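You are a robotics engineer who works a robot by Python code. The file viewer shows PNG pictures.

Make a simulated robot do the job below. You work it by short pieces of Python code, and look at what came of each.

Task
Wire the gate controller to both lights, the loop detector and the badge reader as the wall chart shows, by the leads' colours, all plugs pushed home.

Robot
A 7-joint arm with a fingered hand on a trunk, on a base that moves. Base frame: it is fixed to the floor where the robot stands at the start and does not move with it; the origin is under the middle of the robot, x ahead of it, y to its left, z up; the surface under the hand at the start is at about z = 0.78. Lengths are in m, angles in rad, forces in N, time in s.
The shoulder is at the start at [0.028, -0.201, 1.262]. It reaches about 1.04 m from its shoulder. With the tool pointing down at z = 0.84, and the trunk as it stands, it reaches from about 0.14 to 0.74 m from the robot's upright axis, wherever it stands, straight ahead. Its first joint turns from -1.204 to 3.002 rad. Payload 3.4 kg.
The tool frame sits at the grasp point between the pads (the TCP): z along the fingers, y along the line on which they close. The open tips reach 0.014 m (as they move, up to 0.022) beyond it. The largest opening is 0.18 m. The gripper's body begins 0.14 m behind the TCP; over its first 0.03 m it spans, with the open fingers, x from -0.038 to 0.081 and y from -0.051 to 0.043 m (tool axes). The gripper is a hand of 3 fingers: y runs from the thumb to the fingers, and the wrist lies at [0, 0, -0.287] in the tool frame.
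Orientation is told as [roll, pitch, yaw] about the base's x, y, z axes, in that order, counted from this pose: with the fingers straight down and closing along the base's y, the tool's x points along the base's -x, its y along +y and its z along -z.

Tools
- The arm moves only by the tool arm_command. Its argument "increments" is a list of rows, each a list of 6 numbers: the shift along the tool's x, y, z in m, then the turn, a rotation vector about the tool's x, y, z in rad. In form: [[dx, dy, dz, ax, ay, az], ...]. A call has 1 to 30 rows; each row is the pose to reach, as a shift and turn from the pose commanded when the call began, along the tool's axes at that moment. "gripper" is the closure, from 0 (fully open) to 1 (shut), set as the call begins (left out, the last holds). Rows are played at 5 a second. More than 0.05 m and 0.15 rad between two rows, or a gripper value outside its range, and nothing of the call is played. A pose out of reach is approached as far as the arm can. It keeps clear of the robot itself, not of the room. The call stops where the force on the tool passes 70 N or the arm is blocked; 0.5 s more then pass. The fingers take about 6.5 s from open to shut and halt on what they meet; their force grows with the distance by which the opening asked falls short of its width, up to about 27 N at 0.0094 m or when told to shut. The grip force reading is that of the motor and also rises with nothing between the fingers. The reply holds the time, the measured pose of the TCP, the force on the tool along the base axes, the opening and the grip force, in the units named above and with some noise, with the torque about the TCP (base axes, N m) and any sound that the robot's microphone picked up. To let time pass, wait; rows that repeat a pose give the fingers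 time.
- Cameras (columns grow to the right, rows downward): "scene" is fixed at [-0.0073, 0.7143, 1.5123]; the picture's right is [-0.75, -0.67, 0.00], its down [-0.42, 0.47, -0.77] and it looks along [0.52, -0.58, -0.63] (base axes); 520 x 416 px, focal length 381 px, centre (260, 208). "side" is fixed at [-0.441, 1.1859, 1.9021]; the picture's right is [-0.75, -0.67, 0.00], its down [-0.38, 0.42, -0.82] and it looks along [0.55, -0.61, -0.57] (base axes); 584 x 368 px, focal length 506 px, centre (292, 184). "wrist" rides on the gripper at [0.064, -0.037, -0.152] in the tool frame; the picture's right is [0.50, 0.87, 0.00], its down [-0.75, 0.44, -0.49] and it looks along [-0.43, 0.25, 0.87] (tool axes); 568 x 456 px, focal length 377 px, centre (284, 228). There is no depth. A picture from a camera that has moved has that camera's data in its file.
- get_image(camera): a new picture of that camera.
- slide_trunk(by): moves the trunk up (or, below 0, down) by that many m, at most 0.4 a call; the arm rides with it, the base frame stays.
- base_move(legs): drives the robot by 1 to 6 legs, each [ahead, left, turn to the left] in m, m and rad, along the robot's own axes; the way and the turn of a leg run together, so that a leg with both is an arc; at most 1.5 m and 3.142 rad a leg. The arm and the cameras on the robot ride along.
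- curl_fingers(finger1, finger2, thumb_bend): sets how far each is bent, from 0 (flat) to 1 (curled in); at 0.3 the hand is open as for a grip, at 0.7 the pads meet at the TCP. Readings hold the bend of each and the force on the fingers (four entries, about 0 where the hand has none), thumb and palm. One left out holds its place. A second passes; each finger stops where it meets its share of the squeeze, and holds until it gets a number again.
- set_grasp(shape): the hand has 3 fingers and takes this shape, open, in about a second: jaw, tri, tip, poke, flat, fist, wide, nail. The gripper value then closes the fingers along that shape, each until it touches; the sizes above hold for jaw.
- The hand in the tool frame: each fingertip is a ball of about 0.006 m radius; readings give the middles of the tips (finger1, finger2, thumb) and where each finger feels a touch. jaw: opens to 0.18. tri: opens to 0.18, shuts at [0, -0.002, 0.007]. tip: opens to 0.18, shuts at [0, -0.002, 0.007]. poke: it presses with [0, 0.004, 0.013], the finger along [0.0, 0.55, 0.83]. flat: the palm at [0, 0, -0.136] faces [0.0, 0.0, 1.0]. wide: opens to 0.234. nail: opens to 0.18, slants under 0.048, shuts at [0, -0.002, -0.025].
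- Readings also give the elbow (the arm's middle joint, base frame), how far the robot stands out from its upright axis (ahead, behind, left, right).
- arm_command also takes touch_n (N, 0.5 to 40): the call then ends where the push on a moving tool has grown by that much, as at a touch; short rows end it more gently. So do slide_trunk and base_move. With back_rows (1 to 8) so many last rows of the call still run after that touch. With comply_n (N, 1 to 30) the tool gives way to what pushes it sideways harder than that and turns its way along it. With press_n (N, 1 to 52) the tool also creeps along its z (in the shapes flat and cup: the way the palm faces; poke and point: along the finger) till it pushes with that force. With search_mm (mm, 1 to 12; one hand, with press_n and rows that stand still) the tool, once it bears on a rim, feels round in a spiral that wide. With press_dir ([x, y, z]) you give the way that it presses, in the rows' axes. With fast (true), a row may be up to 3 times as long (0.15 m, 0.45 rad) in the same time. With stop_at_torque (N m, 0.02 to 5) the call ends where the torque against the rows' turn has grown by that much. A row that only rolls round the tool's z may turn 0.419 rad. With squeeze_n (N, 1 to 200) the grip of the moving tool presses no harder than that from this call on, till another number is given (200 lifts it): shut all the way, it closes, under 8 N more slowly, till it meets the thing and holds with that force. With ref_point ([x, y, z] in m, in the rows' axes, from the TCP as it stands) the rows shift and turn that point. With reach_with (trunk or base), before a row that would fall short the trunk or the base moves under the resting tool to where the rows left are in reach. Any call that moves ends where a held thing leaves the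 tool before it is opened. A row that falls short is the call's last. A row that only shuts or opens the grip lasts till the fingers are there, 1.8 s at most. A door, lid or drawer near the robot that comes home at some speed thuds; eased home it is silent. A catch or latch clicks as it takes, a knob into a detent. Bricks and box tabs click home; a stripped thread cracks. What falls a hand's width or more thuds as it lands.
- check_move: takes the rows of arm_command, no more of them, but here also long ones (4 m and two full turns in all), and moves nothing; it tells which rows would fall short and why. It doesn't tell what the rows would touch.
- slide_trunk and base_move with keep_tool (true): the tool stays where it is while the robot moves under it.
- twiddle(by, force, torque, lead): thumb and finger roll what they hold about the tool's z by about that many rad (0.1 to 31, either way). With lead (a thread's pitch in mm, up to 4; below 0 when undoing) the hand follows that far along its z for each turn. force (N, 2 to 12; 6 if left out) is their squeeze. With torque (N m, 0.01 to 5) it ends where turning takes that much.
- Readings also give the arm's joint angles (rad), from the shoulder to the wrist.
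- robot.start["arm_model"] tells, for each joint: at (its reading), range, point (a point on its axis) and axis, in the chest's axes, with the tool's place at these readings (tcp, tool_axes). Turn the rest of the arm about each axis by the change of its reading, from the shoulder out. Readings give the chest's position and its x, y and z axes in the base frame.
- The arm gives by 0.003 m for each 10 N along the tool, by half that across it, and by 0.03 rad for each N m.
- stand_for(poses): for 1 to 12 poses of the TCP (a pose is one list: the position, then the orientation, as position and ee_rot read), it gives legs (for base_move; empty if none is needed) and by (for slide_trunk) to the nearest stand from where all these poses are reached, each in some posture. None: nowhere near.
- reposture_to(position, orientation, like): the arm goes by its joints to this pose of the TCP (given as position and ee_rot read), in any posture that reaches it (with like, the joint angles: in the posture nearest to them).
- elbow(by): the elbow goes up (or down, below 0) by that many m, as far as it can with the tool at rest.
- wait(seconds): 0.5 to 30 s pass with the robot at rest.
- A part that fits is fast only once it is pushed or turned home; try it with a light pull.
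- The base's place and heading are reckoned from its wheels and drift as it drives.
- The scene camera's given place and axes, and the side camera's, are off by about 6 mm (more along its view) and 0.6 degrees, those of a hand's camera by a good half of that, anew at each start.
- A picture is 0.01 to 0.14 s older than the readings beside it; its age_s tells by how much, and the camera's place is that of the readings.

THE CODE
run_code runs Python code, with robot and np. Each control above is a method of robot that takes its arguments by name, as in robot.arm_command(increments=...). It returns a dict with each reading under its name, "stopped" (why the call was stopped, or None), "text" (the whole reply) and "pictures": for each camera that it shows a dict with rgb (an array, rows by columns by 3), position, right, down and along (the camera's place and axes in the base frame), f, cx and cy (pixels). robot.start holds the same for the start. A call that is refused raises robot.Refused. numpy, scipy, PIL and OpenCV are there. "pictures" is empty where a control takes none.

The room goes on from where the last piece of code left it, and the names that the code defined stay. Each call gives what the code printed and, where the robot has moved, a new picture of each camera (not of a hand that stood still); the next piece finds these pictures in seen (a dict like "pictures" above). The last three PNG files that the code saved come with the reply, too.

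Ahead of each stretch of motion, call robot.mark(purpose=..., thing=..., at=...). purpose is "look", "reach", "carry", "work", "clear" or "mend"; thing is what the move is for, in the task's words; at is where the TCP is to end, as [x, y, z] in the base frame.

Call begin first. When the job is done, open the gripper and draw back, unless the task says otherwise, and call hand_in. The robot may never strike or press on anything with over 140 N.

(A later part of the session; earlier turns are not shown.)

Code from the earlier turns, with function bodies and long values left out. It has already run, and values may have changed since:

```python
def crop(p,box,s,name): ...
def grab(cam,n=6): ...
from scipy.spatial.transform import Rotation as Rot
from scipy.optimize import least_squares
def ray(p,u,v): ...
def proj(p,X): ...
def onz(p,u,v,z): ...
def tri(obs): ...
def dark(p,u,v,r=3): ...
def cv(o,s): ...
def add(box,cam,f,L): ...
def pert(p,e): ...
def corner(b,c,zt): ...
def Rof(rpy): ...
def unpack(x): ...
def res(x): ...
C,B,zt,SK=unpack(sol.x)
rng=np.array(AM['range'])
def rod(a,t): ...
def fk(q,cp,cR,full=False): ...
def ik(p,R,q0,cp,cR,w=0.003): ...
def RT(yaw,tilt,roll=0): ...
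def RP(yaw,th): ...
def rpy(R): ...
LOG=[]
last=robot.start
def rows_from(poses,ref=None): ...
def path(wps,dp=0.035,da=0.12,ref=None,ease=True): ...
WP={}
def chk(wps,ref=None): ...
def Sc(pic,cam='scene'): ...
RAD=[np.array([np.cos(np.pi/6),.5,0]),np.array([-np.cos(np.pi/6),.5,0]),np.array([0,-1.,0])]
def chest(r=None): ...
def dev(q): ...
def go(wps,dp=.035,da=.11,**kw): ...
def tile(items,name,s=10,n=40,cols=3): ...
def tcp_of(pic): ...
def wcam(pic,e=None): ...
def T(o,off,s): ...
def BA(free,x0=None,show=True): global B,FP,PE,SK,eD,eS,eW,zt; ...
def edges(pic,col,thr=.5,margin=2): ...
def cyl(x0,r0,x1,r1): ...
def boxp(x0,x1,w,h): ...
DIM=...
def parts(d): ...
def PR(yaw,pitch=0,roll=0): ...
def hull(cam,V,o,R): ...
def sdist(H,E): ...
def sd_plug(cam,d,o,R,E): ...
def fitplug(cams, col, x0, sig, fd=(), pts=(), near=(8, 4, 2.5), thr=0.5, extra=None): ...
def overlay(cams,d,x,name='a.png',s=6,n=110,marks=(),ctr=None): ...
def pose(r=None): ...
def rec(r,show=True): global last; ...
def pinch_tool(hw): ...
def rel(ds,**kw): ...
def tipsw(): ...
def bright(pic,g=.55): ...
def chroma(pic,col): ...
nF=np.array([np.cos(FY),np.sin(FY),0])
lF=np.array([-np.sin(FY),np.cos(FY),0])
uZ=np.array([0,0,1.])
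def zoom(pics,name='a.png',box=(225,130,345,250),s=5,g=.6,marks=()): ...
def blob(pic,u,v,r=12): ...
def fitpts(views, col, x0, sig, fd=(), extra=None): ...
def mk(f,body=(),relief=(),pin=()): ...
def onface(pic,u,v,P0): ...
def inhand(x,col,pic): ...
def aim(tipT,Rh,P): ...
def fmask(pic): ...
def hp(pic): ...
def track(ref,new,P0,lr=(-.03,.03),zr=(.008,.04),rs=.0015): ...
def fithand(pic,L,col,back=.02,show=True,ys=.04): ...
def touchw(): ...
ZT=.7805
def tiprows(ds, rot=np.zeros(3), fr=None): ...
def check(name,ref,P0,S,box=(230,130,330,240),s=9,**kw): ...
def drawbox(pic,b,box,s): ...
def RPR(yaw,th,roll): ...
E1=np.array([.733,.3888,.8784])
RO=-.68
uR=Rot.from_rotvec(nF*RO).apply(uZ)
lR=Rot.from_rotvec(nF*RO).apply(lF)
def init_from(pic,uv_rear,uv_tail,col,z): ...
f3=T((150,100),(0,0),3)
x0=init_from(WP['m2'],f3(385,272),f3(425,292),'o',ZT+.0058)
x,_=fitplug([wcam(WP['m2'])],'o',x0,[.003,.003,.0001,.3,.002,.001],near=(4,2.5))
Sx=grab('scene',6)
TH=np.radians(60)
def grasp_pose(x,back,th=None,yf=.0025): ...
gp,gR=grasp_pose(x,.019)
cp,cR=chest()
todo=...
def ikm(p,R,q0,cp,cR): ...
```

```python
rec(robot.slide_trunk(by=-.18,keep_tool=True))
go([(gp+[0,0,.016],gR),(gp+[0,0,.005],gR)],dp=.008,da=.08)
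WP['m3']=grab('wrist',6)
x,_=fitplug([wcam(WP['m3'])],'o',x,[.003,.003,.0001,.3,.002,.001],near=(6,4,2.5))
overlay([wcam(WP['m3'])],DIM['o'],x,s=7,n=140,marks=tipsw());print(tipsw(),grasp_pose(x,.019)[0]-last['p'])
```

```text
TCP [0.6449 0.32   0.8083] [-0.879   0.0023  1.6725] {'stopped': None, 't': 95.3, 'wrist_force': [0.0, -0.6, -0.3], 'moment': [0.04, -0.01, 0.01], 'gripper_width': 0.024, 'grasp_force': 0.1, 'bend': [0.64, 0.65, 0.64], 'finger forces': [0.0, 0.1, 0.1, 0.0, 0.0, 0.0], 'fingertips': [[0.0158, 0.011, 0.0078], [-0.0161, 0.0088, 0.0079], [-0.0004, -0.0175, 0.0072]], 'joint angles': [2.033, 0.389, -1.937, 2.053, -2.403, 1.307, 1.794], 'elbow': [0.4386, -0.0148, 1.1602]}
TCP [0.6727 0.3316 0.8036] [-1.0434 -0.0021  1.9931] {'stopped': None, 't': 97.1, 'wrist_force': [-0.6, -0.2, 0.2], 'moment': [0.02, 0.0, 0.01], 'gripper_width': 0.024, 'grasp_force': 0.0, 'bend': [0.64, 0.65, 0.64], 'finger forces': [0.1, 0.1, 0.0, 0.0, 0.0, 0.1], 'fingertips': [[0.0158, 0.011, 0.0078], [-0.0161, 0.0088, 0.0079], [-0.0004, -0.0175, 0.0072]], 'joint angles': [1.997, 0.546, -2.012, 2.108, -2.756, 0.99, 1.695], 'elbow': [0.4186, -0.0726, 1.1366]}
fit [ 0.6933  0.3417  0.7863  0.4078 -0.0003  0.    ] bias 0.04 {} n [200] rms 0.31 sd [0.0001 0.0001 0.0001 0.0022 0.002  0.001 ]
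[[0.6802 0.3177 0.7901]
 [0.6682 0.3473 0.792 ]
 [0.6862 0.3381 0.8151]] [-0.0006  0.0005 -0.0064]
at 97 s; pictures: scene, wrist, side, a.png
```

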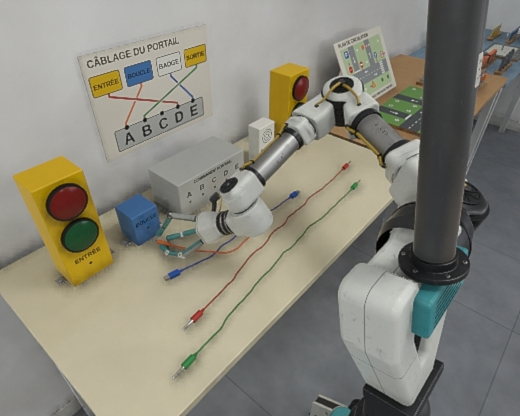

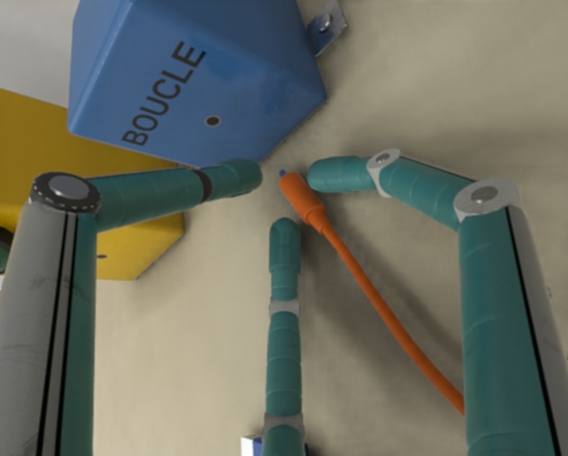

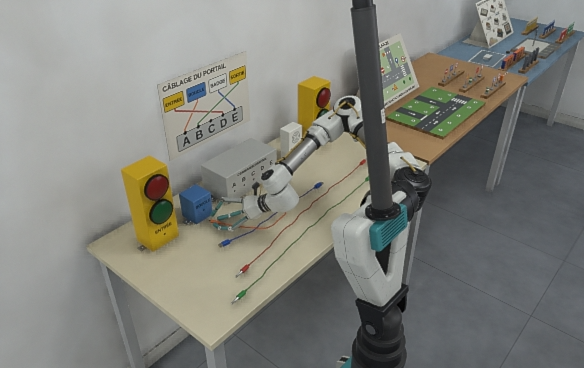

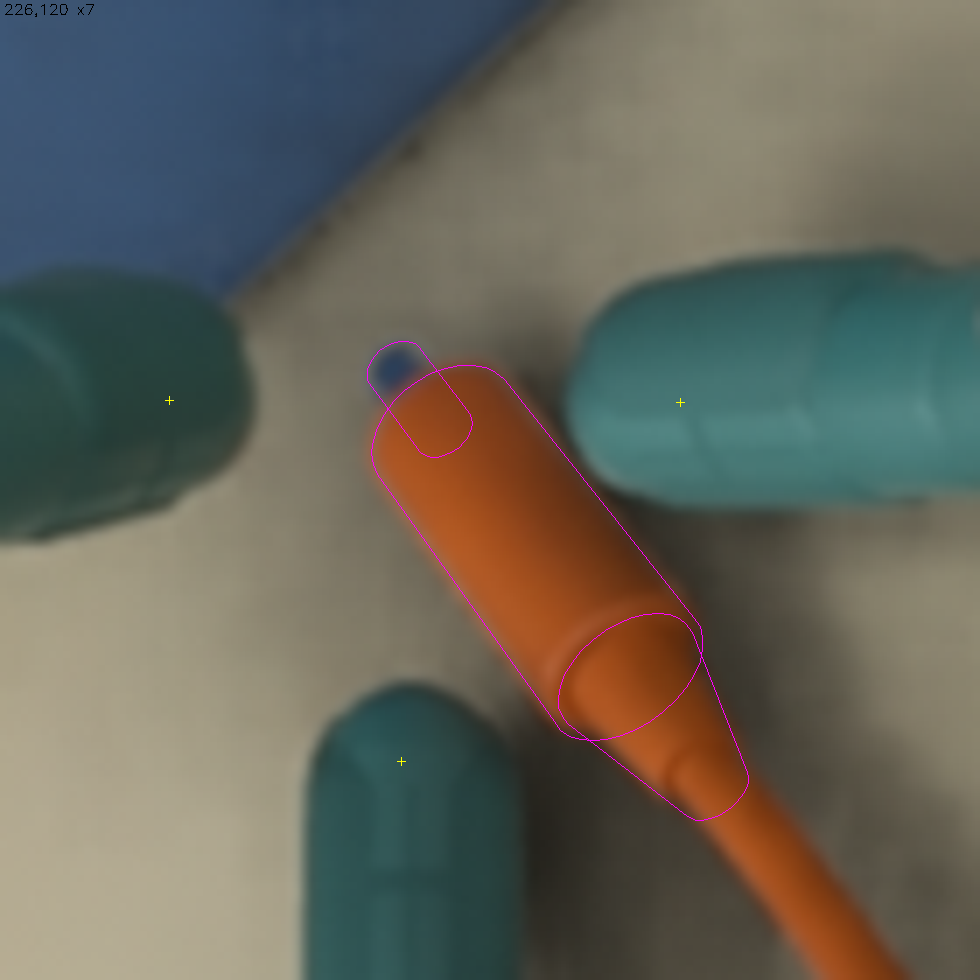

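```python
def fwd(yaw): return np.array([np.cos(yaw),np.sin(yaw),0])
d=np.r_[np.array([-.0006,.0005,0])+fwd(.41)*.0015,0,0,-.012]
rel([d+[0,0,-s,0,0,0] for s in np.arange(.0015,.0166,.0015)],touch_n=8,gripper=.92);print(tipsw(),touchw())
rec(robot.curl_fingers(finger1=0.73,finger2=0.73));print(tipsw(),touchw())
assert min(last['finger forces'][:2])>5
TH=np.radians(65);Rr=RPR(.015,TH,RO);hT=np.array([-.0002,.0035,.0075]);tg=E1+uR*(.0058+.008)-Rr@hT
robot.mark(purpose='carry',thing='left plug of the orange lead: seat it between all three fingers',at=[float(a) for a in tg-uR*.012])
p,R=pose()
go([(p+[0,0,.02],R),(np.array([.675,.375,.885]),RPR(.1,TH,RO*.7)),(tg-nF*.03+uR*.004,Rr),(tg,Rr)],dp=.014,da=.1)
WP['e3']=grab('wrist',8)
zoom([WP['e3']],box=(220,120,340,240),s=8,marks=[E1+nF*s for s in(-.01,0,.02,.04,.06)])
```

```text
TCP [0.673  0.3333 0.7969] [-1.0491 -0.0042  1.9838] {'stopped': "stopped in row 9: the force on the tool changed by as much as was asked; the commanded pose now lies on the row's line, as far along as the tool got", 't': 99.5, 'wrist_force': [1.6, 0.2, 6.3], 'moment': [-0.05, -0.03, -0.01], 'gripper_width': 0.0154, 'grasp_force': 0.0, 'bend': [0.67, 0.67, 0.67], 'finger forces': [3.5, 2.4, 0.0, 0.0, 0.1, 0.0], 'fingertips': [[0.0114, 0.0055, 0.0066], [-0.0114, 0.0067, 0.0077], [-0.0001, -0.0139, 0.007]], 'touch': [[0.0201, 0.0148, 0.0075], [-0.0185, 0.015, 0.007], None], 'joint angles': [1.969, 0.541, -2.004, 2.1, -2.773, 1.007, 1.698], 'elbow': [0.4206, -0.0724, 1.1264], 'stopped in row 9': "the force on the tool changed by as much as was asked; the commanded pose now lies on the row's line, as far along as the tool got"}
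[[0.6803 0.3241 0.7888]
 [0.6715 0.3451 0.7873]
 [0.6849 0.3386 0.8055]] [array([0.6803, 0.3146, 0.7803]), array([0.6643, 0.3498, 0.7805]), None]
TCP [0.6727 0.334  0.7945] [-1.0441 -0.0034  1.9834] {'stopped': None, 't': 100.5, 'wrist_force': [0.0, -0.2, -0.1], 'mean force': [0.25, 0.08, 1.4], 'moment': [0.03, 0.01, -0.02], 'gripper_width': 0.0038, 'grasp_force': 7.5, 'bend': [0.69, 0.69, 0.67], 'finger forces': [7.7, 7.7, 0.1, 0.0, 0.0, 0.0], 'fingertips': [[0.01, 0.0028, 0.0059], [-0.0098, 0.0019, 0.006], [-0.0001, -0.0139, 0.007]], 'touch': [[0.0058, 0.0027, 0.0074], [-0.0063, 0.0026, 0.0073], None], 'joint angles': [1.967, 0.541, -2.004, 2.101, -2.775, 1.007, 1.7], 'elbow': [0.4206, -0.0724, 1.1264]}
[[0.6801 0.3263 0.7891]
 [0.6726 0.3447 0.7899]
 [0.6846 0.3393 0.803 ]] [array([0.6796, 0.3307, 0.7884]), array([0.6747, 0.3418, 0.7886]), None]
TCP [0.7283 0.4004 0.8942] [-1.1344  0.6808  1.5821] {'stopped': None, 't': 103.7, 'wrist_force': [0.5, 0.2, 0.6], 'moment': [0.0, -0.03, -0.01], 'gripper_width': 0.0038, 'grasp_force': 7.6, 'bend': [0.69, 0.69, 0.67], 'finger forces': [7.7, 7.8, 0.0, 0.0, 0.0, 0.0], 'fingertips': [[0.01, 0.0028, 0.0059], [-0.0098, 0.0019, 0.006], [-0.0001, -0.0139, 0.007]], 'touch': [[0.0053, 0.0028, 0.0065], [-0.0063, 0.0028, 0.007], None], 'joint angles': [2.087, -0.108, -1.979, 1.566, -2.407, 1.644, 1.316], 'elbow': [0.4444, 0.1731, 1.1807]}
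at 104 s; pictures: scene, wrist, side, a.png
```

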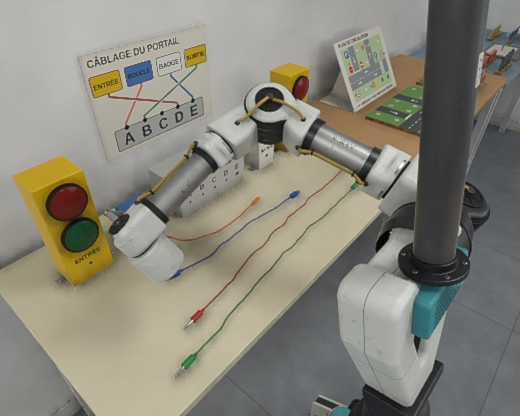

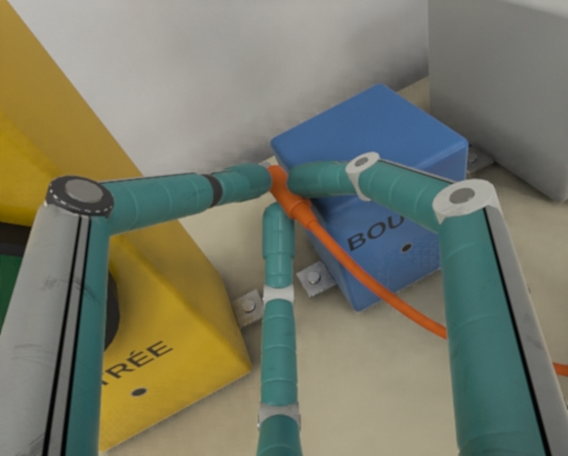

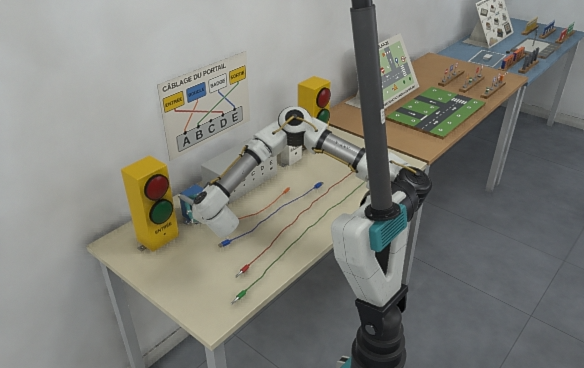

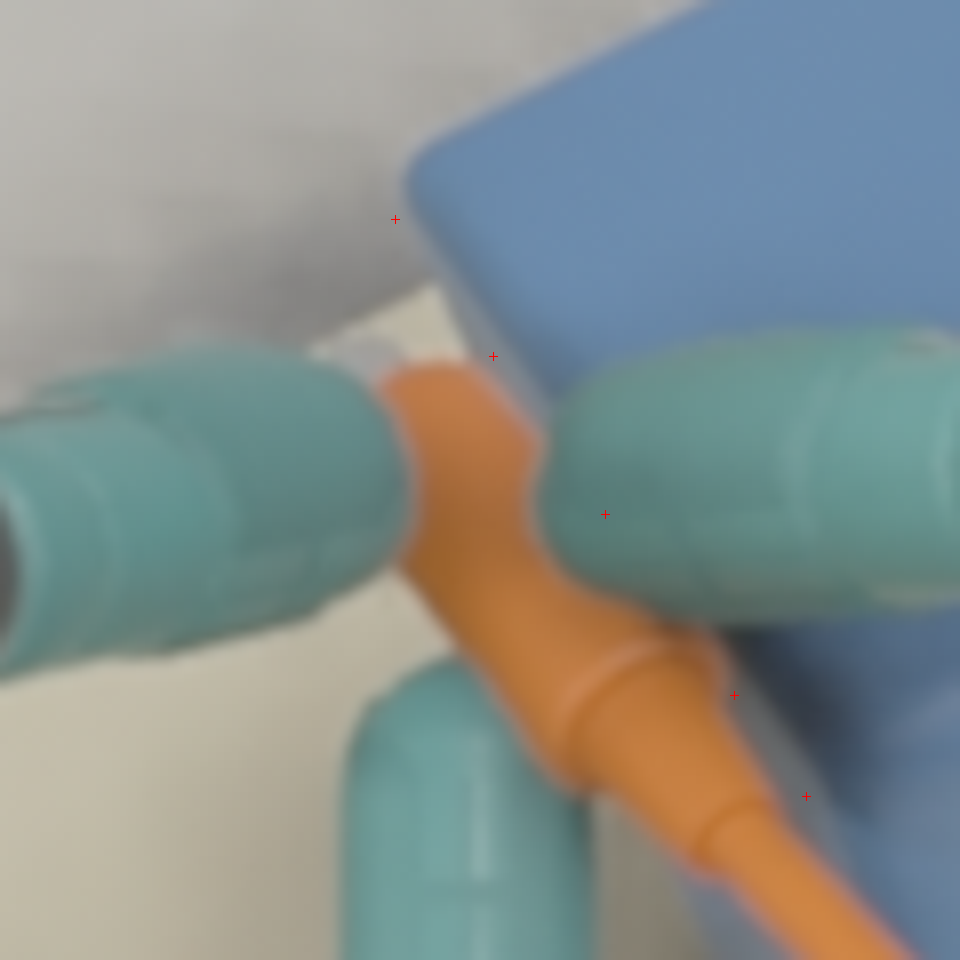

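```python
E1=np.array([.733,.3885,.8793]);p,R=pose();off=E1-(p+R@hT);lat=lR*(off@lR)-lR*.0005+nF*.002;print(off@lR,off@uR)
rel([lat-uR*s for s in np.arange(.003,.0211,.0015)],touch_n=9)
WP['e4']=grab('wrist',8)
zoom([WP['e4']],box=(220,120,340,240),s=8)
```

```text
-9.841471618484602e-05 -0.01270061879127672
TCP [0.7283 0.3919 0.8816] [-1.1322  0.6829  1.5852] {'stopped': "stopped in row 13: the force on the tool changed by as much as was asked; the commanded pose now lies on the row's line, as far along as the tool got", 't': 107.0, 'wrist_force': [-0.1, 4.4, -0.3], 'moment': [0.01, 0.0, -0.01], 'gripper_width': 0.0, 'grasp_force': 8.2, 'bend': [0.7, 0.68, 0.66], 'finger forces': [6.8, 9.3, 0.0, 0.1, 0.0, 0.0], 'fingertips': [[0.0071, -0.0013, 0.0056], [-0.0119, 0.0007, 0.0053], [-0.0001, -0.0139, 0.007]], 'touch': [[0.0043, -0.0012, 0.0055], [-0.0078, 0.0011, 0.0053], None], 'joint angles': [2.072, -0.094, -1.997, 1.58, -2.426, 1.635, 1.332], 'elbow': [0.4494, 0.1644, 1.1736], 'stopped in row 13': "the force on the tool changed by as much as was asked; the commanded pose now lies on the row's line, as far along as the tool got"}
at 108 s; pictures: scene, wrist, side, a.png
```

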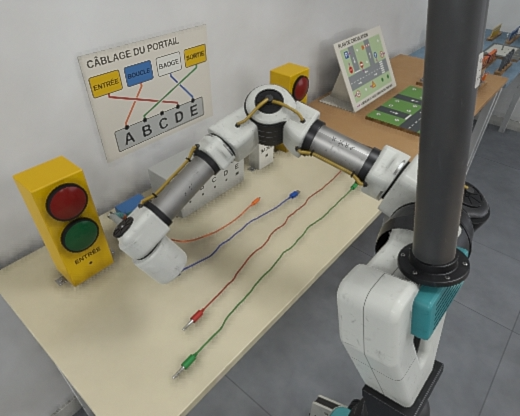

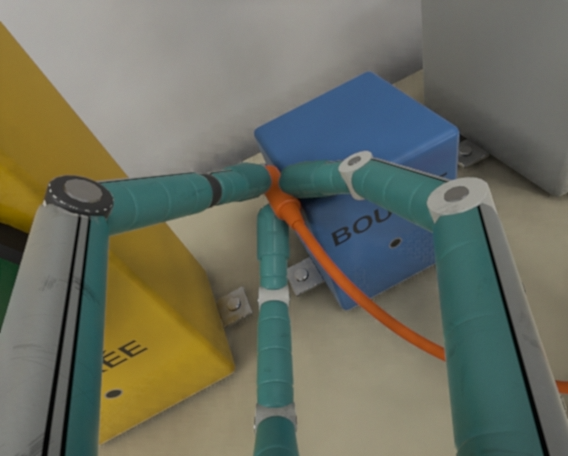

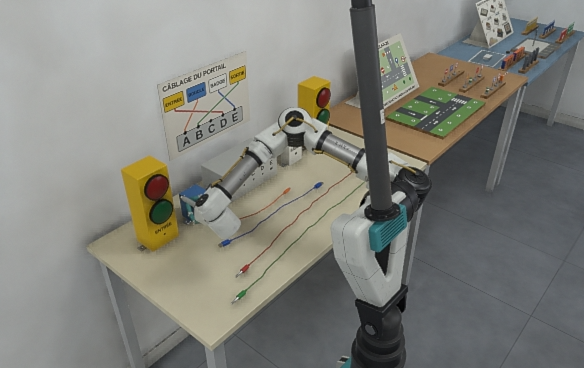

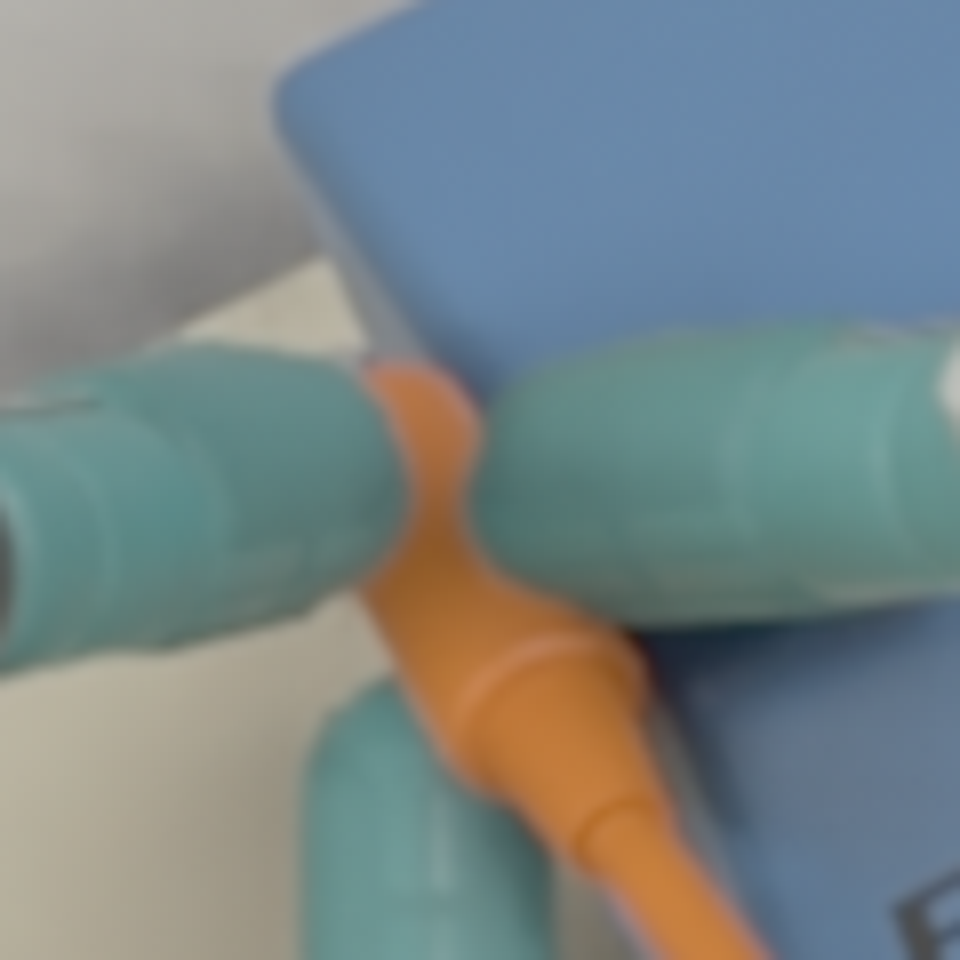

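```python
RO=-.45;Rr=RPR(.015,TH,RO);uR=Rot.from_rotvec(nF*RO).apply(uZ);lR=Rot.from_rotvec(nF*RO).apply(lF)
A1=np.array([.735,.3866,.8793+.0058]);tg=A1-Rr@hT
p,R=pose();ref=(p-np.array([0,.001,0]),R)
rows=rows_from(path([(p+[0,.004,.005],R),(tg+uR*.003,Rr)],dp=.004,da=.08,ref=ref),ref=ref)
rec(robot.arm_command(increments=rows))
WP['e5']=grab('wrist',8)
rel([-uR*s for s in np.arange(.0015,.0121,.0015)]+[-uR*.012]*2)
WP['e6']=grab('wrist',8)
zoom([WP['e5'],WP['e6']],box=(230,130,330,240),s=7)
```

```text
TCP [0.7308 0.3902 0.8935] [-1.1329  0.4493  1.5836] {'stopped': None, 't': 110.0, 'wrist_force': [-0.1, 0.1, -0.2], 'moment': [0.0, -0.01, 0.04], 'gripper_width': 0.0118, 'grasp_force': 7.1, 'bend': [0.68, 0.73, 0.66], 'finger forces': [6.4, 7.2, 0.1, 0.1, 0.0, 0.0], 'fingertips': [[0.0075, 0.011, 0.0065], [-0.0028, -0.0055, 0.0022], [0.0001, -0.0151, 0.0071]], 'touch': [[0.006, 0.0073, 0.0064], [-0.0004, -0.0045, 0.0051], None], 'joint angles': [2.072, 0.012, -1.918, 1.658, -2.45, 1.58, 1.468], 'elbow': [0.4522, 0.1263, 1.1759]}
TCP [0.7314 0.3853 0.8864] [-1.1434  0.4494  1.5789] {'stopped': None, 't': 112.0, 'wrist_force': [-0.7, 2.4, 8.1], 'mean force': [-0.98, 2.27, 7.83], 'moment': [-0.07, -0.08, 0.05], 'gripper_width': 0.0077, 'grasp_force': 13.8, 'bend': [0.68, 0.72, 0.66], 'finger forces': [17.0, 10.1, 0.0, 0.0, 0.1, 0.1], 'fingertips': [[0.0104, 0.0036, 0.0079], [-0.004, -0.008, 0.0017], [-0.0005, -0.0155, 0.0078]], 'touch': [[0.0082, 0.0043, 0.0101], [-0.0023, -0.0059, 0.005], None], 'joint angles': [2.058, 0.017, -1.932, 1.669, -2.47, 1.58, 1.485], 'elbow': [0.4553, 0.1227, 1.1724]}
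at 112 s; pictures: scene, wrist, side, a.png
```

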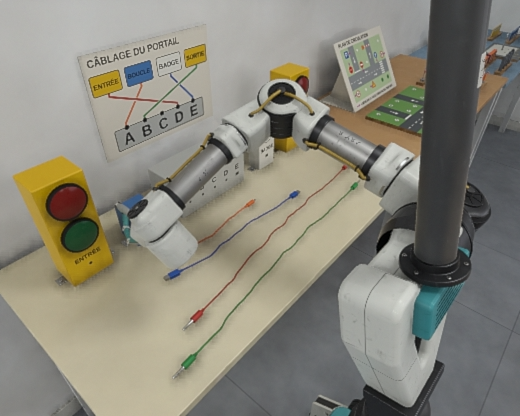

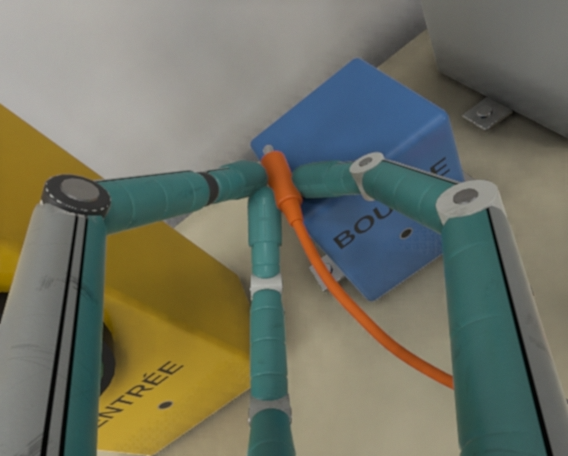

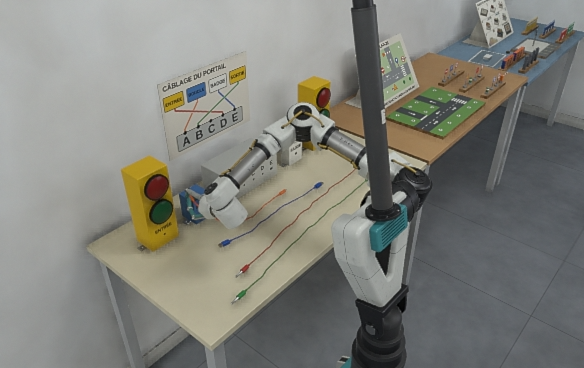

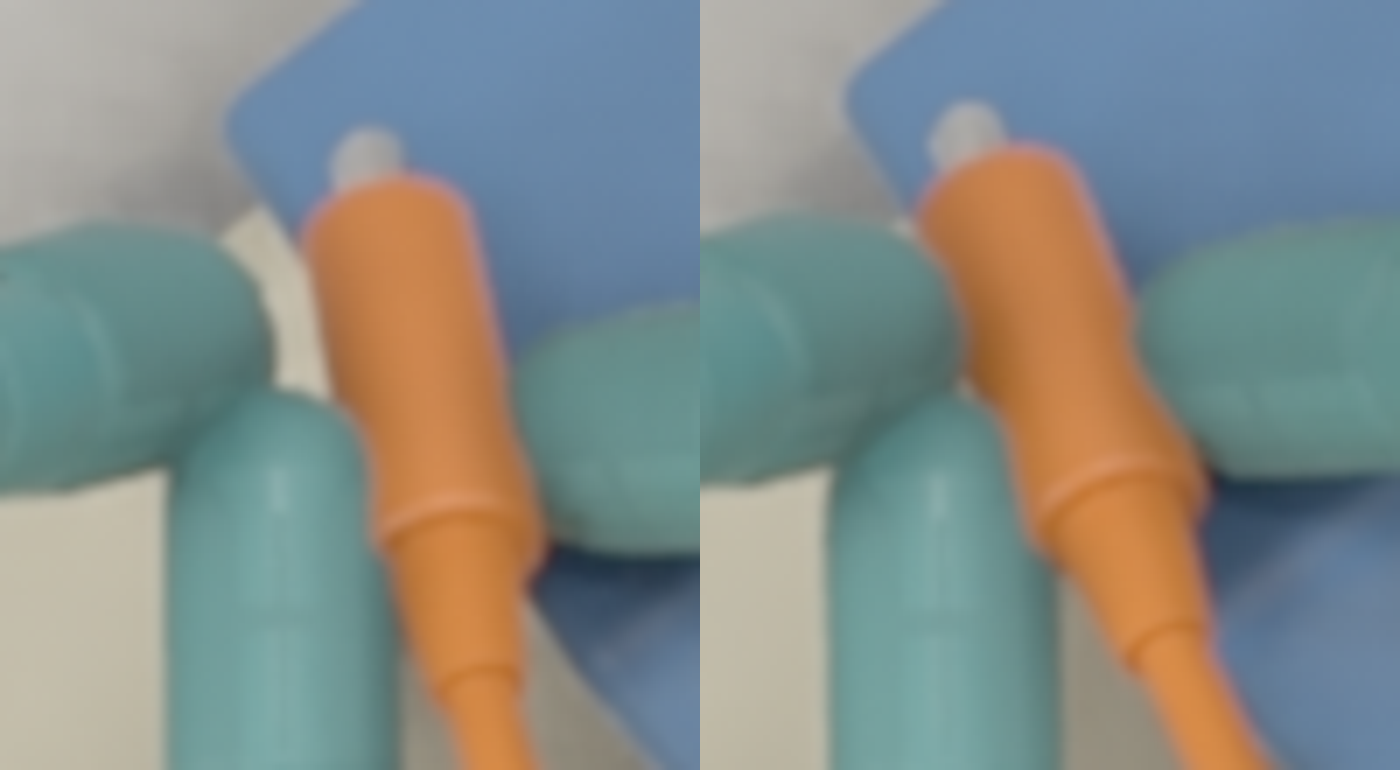

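```python
def balls(ft): return np.array(ft)+np.array([.0018*(RAD[i]*.866+[0,0,.5]) for i in range(3)])
def fitgrip(pic,L,col,ft,idx,rad,x0=None,sg=.0005,show=True,sigp=.01):
    p,R=tcp_of(pic);Bw=p+balls(ft)@R.T
    if x0 is None:
        f=R@np.array([0,-.5,.866]);x0=np.r_[Bw[:2].mean(0)+f*.02,np.arctan2(f[1],f[0]),np.arcsin(f[2]),0]
    ex=lambda o,Rp:np.array([(np.linalg.norm(((Bw[i]-o)@Rp)[1:])-rad)/sg for i in idx])
    x,_=fitpts([(wcam(pic),L)],col,x0,[sigp]*3+[.3,.3,.001],extra=ex)
    print('balls in plug frame\n',(Bw-x[:3])@PR(*x[3:]),'\naxis in tool',R.T@PR(*x[3:])[:,0],'front',R.T@(x[:3]-p))
    if show:overlay([wcam(pic)],DIM[col],x,s=7,n=130,name='b.png',marks=Bw)
    return x
L=mk(T((230,130),(700,0),7),[(1030,143),(960,168),(918,215),(1075,170),(1125,290),(945,280),(1010,440),(1035,530),(1210,490),(1180,410)],[(1215,640),(1128,665),(1090,605),(1205,570)],[(972,100),(930,140),(1003,130)])
x=fitgrip(WP['e6'],L,'o',last['fingertips'],(0,1),.0108,x0=np.r_[.755,.381,.888,-.1,0,0])
print(last['p']+balls(last['fingertips'])@last['R'].T)
```

```text
fit [ 0.7584  0.3794  0.8882 -0.1721  0.1908 -0.    ] {} rms 0.62 sd [0.001  0.0001 0.0007 0.0068 0.0211 0.001 ]
balls in plug frame
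 [[-0.0194 -0.0113  0.0001]
 [-0.0231  0.0093  0.0053]
 [-0.012   0.0095  0.0112]] 
axis in tool [ 0.2409 -0.4863  0.84  ] front [ 0.0064 -0.0102  0.025 ]
[[0.7377 0.3715 0.8846]
 [0.7367 0.3926 0.889 ]
 [0.7463 0.3911 0.8969]]
at 112 s; pictures: b.png
```

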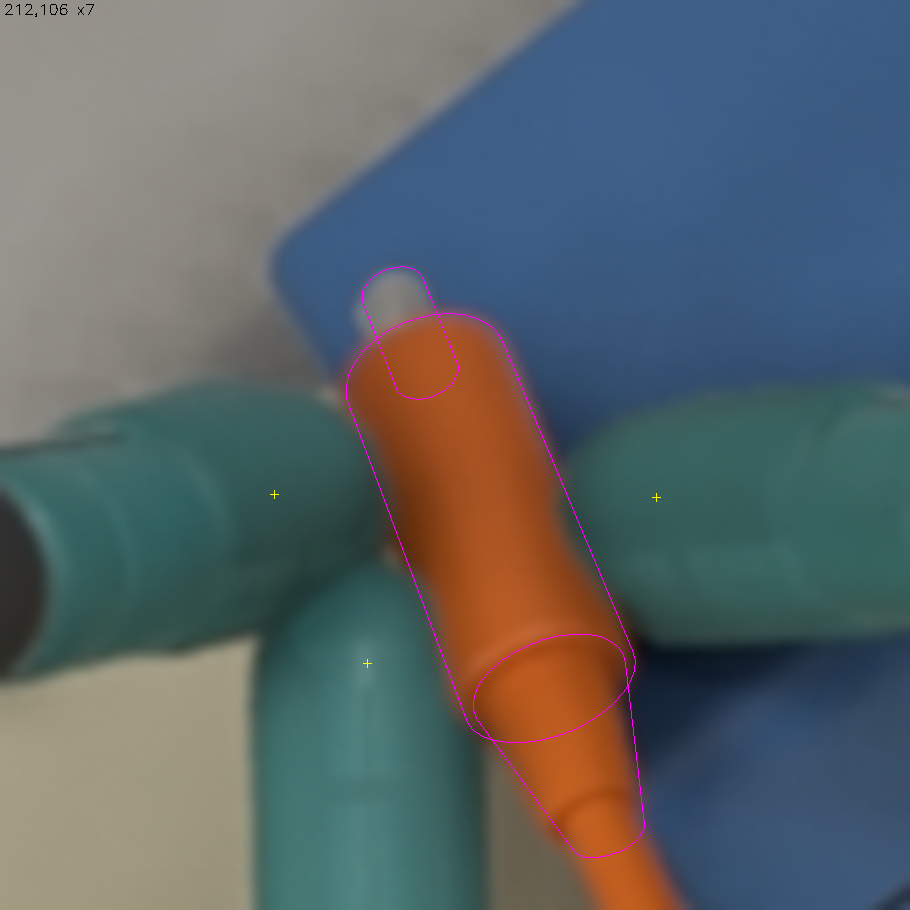

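```python
x=fitgrip(WP['e6'],L,'o',last['fingertips'],(),.0108,x0=np.r_[.755,.381,.888,-.1,0,0],show=False)
x=fitgrip(WP['e6'],L,'o',last['fingertips'],(0,1),.0108,x0=np.r_[.750,.381,.893,-.1,0,0])
L5=mk(T((230,130),(0,0),7),[(410,172),(350,190),(303,240),(468,205),(497,340),(320,340),(372,500),(385,557),(547,545),(525,460)],[(527,685),(438,695),(412,625),(527,625)],[(372,127),(332,165),(402,155)])
x5=fitgrip(WP['e5'],L5,'o',LOG[-2]['fingertips'],(),.0108,x0=np.r_[.755,.381,.888,-.1,0,0],show=False)
L3=mk(T((220,120),(0,0),8),[(440,359),(385,380),(480,375),(530,428),(400,568),(450,635),(540,762),(580,792),(730,675)],[(783,815),(710,878),(650,825),(750,750)],[(365,338),(330,355),(398,350)])
x3=fitgrip(WP['e3'],L3,'o',LOG[-4]['fingertips'],(),.0108,x0=np.r_[.755,.391,.888,0,0,0],show=False)
```

```text
fit [ 0.7592  0.3794  0.8876 -0.1756  0.204  -0.    ] {} rms 0.61 sd [0.0015 0.0001 0.001  0.0084 0.0282 0.001 ]
balls in plug frame
 [[-0.02   -0.0115  0.0011]
 [-0.0237  0.0091  0.0063]
 [-0.0125  0.0093  0.0121]] 
axis in tool [ 0.2491 -0.4944  0.8327] front [ 0.0061 -0.0101  0.0259]
fit [ 0.7583  0.3794  0.8882 -0.1719  0.1903 -0.    ] {} rms 0.62 sd [0.001  0.0001 0.0007 0.0068 0.0212 0.001 ]
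balls in plug frame
 [[-0.0193 -0.0113  0.    ]
 [-0.023   0.0093  0.0052]
 [-0.0119  0.0095  0.0111]] 
axis in tool [ 0.2405 -0.486   0.8402] front [ 0.0064 -0.0102  0.0249]
fit [ 0.7577  0.3807  0.8888 -0.2936  0.1221 -0.    ] {} rms 0.91 sd [0.0017 0.0001 0.0013 0.0112 0.0291 0.001 ]
balls in plug frame
 [[-0.023  -0.0115 -0.001 ]
 [-0.0246  0.0076  0.0087]
 [-0.0144  0.0104  0.0172]] 
axis in tool [ 0.3226 -0.3828  0.8657] front [ 0.0068 -0.0036  0.0279]
fit [ 0.7535  0.3984  0.8904  0.1015  0.0972 -0.    ] {} rms 0.35 sd [0.0015 0.0002 0.0011 0.0062 0.0237 0.001 ]
balls in plug frame
 [[-0.0207 -0.0085  0.0082]
 [-0.0199  0.0094 -0.0055]
 [-0.0094  0.0101  0.013 ]] 
axis in tool [-0.0085 -0.5385  0.8426] front [-0.0006 -0.0067  0.0247]
at 112 s; pictures: b.png
```

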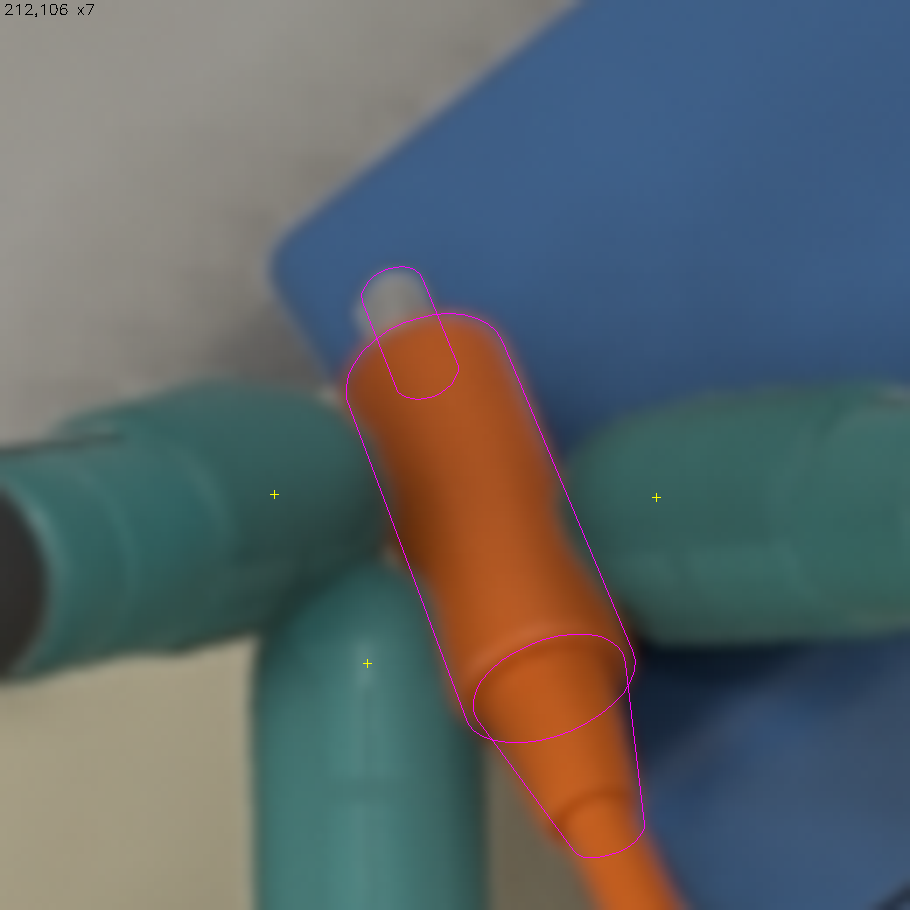

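```python
rec(robot.curl_fingers(finger2=0.703))
WP['e7']=grab('wrist',4)
if last['finger forces'][1]>1.5 or True:
    rec(robot.curl_fingers(thumb_bend=0.70))
WP['e8']=grab('wrist',8)
zoom([WP['e7'],WP['e8']],box=(230,130,330,240),s=7)
```

```text
TCP [0.7318 0.3849 0.8846] [-1.1372  0.4476  1.5806] {'stopped': None, 't': 113.1, 'wrist_force': [0.3, 1.0, 2.4], 'mean force': [-0.77, 1.18, 4.05], 'moment': [0.0, -0.03, 0.03], 'gripper_width': 0.0067, 'grasp_force': 1.7, 'bend': [0.68, 0.7, 0.66], 'finger forces': [2.3, 0.2, 0.1, 0.1, 0.7, 0.1], 'fingertips': [[0.0123, 0.0023, 0.0064], [-0.0096, -0.005, 0.0061], [-0.0004, -0.0154, 0.0068]], 'touch': [[0.009, 0.0047, 0.012], None, [0.0006, -0.0111, 0.0088]], 'joint angles': [2.056, 0.019, -1.934, 1.667, -2.47, 1.578, 1.485], 'elbow': [0.4535, 0.1214, 1.1709]}
TCP [0.7321 0.388  0.8873] [-1.1456  0.4463  1.583 ] {'stopped': None, 't': 114.1, 'wrist_force': [1.6, 3.9, 9.4], 'mean force': [0.3, 2.41, 5.8], 'moment': [0.0, -0.08, 0.07], 'gripper_width': 0.0047, 'grasp_force': 6.8, 'bend': [0.66, 0.7, 0.7], 'finger forces': [2.4, 0.1, 0.0, 0.0, 11.5, 0.0], 'fingertips': [[0.0126, 0.0057, 0.0074], [-0.0097, -0.0063, 0.0051], [-0.0002, -0.0075, 0.0095]], 'touch': [[0.0091, 0.0041, 0.0075], None, [0.0009, -0.0044, 0.0093]], 'joint angles': [2.058, 0.017, -1.932, 1.667, -2.473, 1.576, 1.485], 'elbow': [0.4533, 0.1239, 1.1722]}
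at 114 s; pictures: scene, wrist, side, a.png
```

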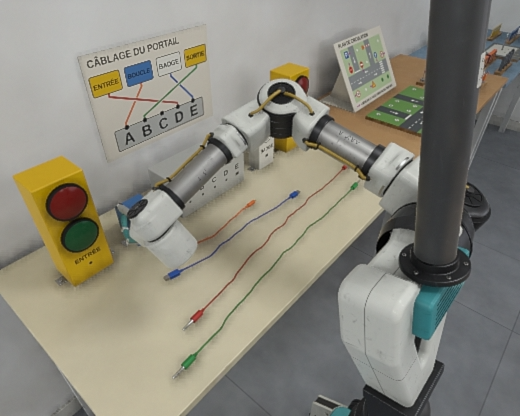

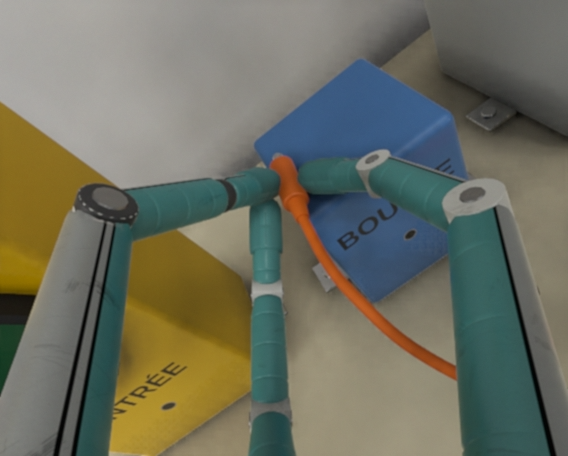

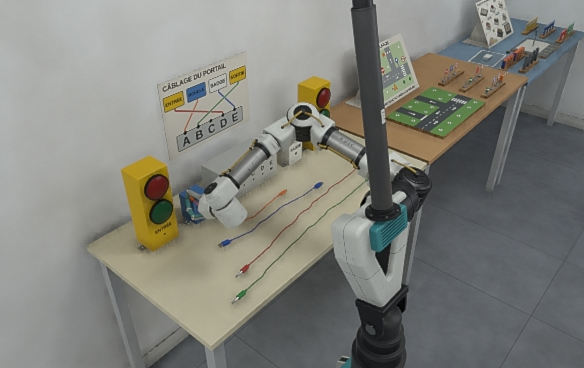

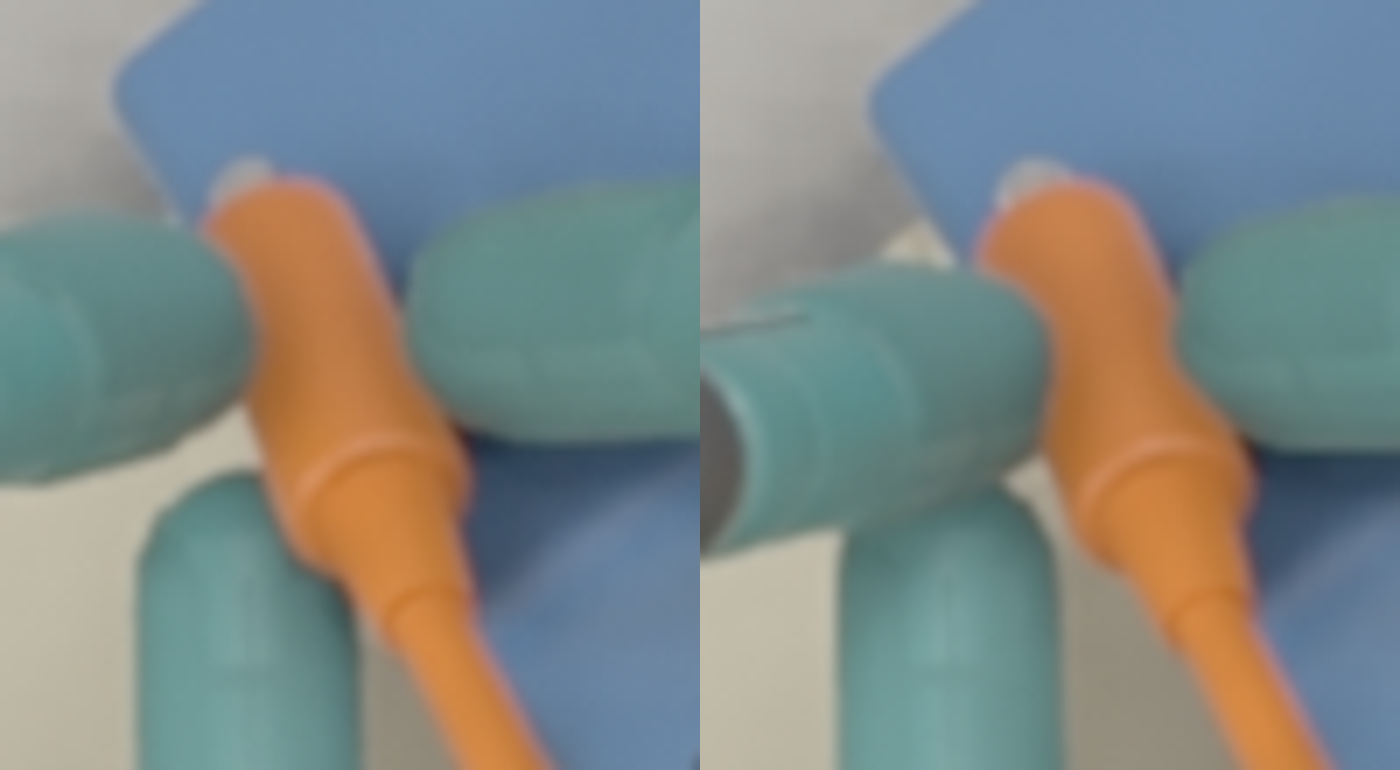

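```python
rec(robot.curl_fingers(finger2=0.655))
print(last['p']+balls(last['fingertips'])@last['R'].T)
WP['e9']=grab('wrist',8)
zoom([WP['e9']],box=(230,130,340,260),s=7)
```

```text
TCP [0.7325 0.3866 0.8868] [-1.1441  0.4465  1.5809] {'stopped': None, 't': 115.1, 'wrist_force': [1.2, 4.2, 8.4], 'mean force': [1.46, 2.8, 7.46], 'moment': [-0.02, -0.02, 0.02], 'gripper_width': 0.0047, 'grasp_force': 6.1, 'bend': [0.66, 0.65, 0.69], 'finger forces': [2.7, 0.0, 0.0, 0.1, 8.9, 0.1], 'fingertips': [[0.0138, 0.0063, 0.0077], [-0.0156, 0.008, 0.0073], [-0.0003, -0.0083, 0.0069]], 'touch': [[0.0099, 0.0044, 0.0081], None, [0.0023, -0.0056, 0.0082]], 'joint angles': [2.058, 0.019, -1.932, 1.667, -2.471, 1.578, 1.485], 'elbow': [0.4533, 0.1239, 1.1722]}
[[0.7376 0.3687 0.8843]
 [0.7362 0.3971 0.8692]
 [0.7436 0.3895 0.8919]]
at 115 s; pictures: scene, wrist, side, a.png
```

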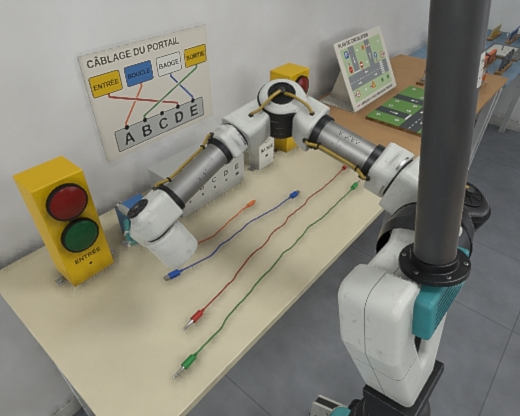

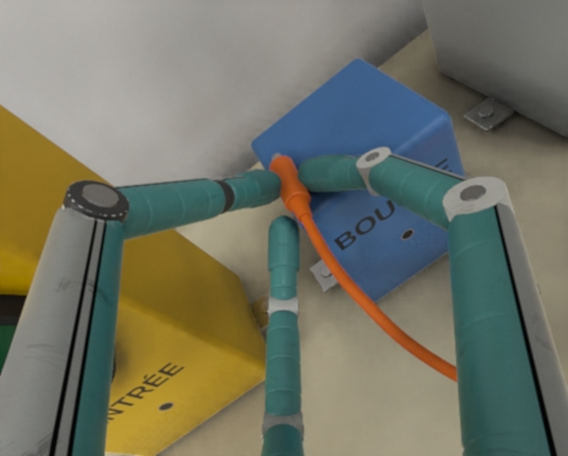

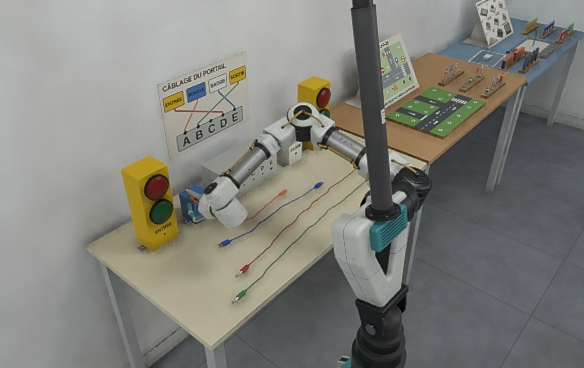

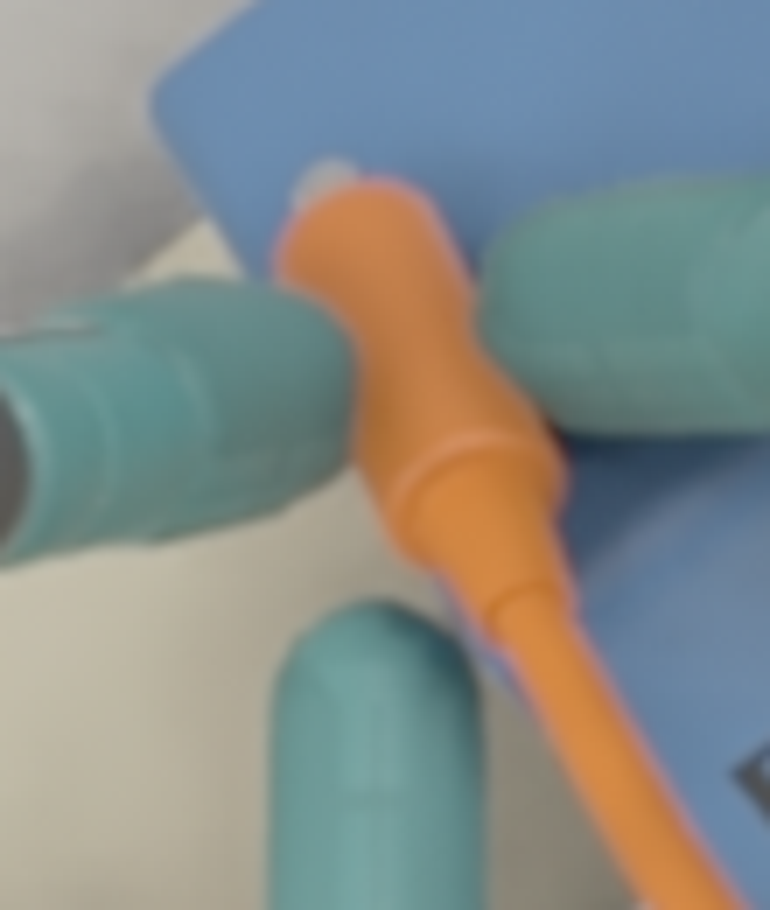

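```python
rel([[0,.002,0],[0,.004,0],[0,.0055,0]])
print(last['p']+balls(last['fingertips'])@last['R'].T)
WP['e10']=grab('wrist',4)
rel([[0,0,0]]*3,gripper=1,squeeze_n=14)
print(last['p']+balls(last['fingertips'])@last['R'].T)
WP['e11']=grab('wrist',8)
zoom([WP['e10'],WP['e11']],box=(230,130,330,250),s=7)
```

```text
TCP [0.7316 0.3907 0.8854] [-1.14    0.4489  1.5798] {'stopped': None, 't': 116.0, 'wrist_force': [1.4, 1.2, 6.0], 'moment': [-0.03, -0.04, 0.01], 'gripper_width': 0.0054, 'grasp_force': 5.0, 'bend': [0.65, 0.65, 0.71], 'finger forces': [3.7, 0.1, 0.1, 0.0, 6.6, 0.0], 'fingertips': [[0.0172, 0.0051, 0.0076], [-0.0156, 0.008, 0.0073], [0.0004, -0.0063, 0.0076]], 'touch': [[0.0129, 0.0036, 0.0075], None, [0.0028, -0.0024, 0.0076]], 'joint angles': [2.054, 0.007, -1.929, 1.655, -2.47, 1.58, 1.482], 'elbow': [0.4542, 0.1274, 1.1726]}
[[0.7371 0.3702 0.8854]
 [0.7353 0.4011 0.8678]
 [0.7426 0.392  0.8888]]
TCP [0.7322 0.3909 0.8852] [-1.1377  0.4485  1.582 ] {'stopped': None, 't': 118.0, 'wrist_force': [1.3, 1.4, 1.2], 'mean force': [0.6, 0.67, 3.47], 'moment': [0.02, -0.01, 0.01], 'gripper_width': 0.0091, 'grasp_force': 14.1, 'bend': [0.66, 0.71, 0.69], 'finger forces': [14.0, 0.0, 0.1, 0.0, 15.1, 0.1], 'fingertips': [[0.0162, 0.0047, 0.0074], [-0.0033, 0.001, 0.006], [0.0001, -0.0076, 0.0064]], 'touch': [[0.0127, 0.0025, 0.007], None, [0.0006, -0.0043, 0.0065]], 'joint angles': [2.053, 0.007, -1.929, 1.653, -2.468, 1.578, 1.48], 'elbow': [0.4528, 0.1312, 1.1709]}
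[[0.7376 0.3715 0.8851]
 [0.7376 0.3932 0.8791]
 [0.7426 0.3932 0.8899]]
at 118 s; pictures: scene, wrist, side, a.png
```

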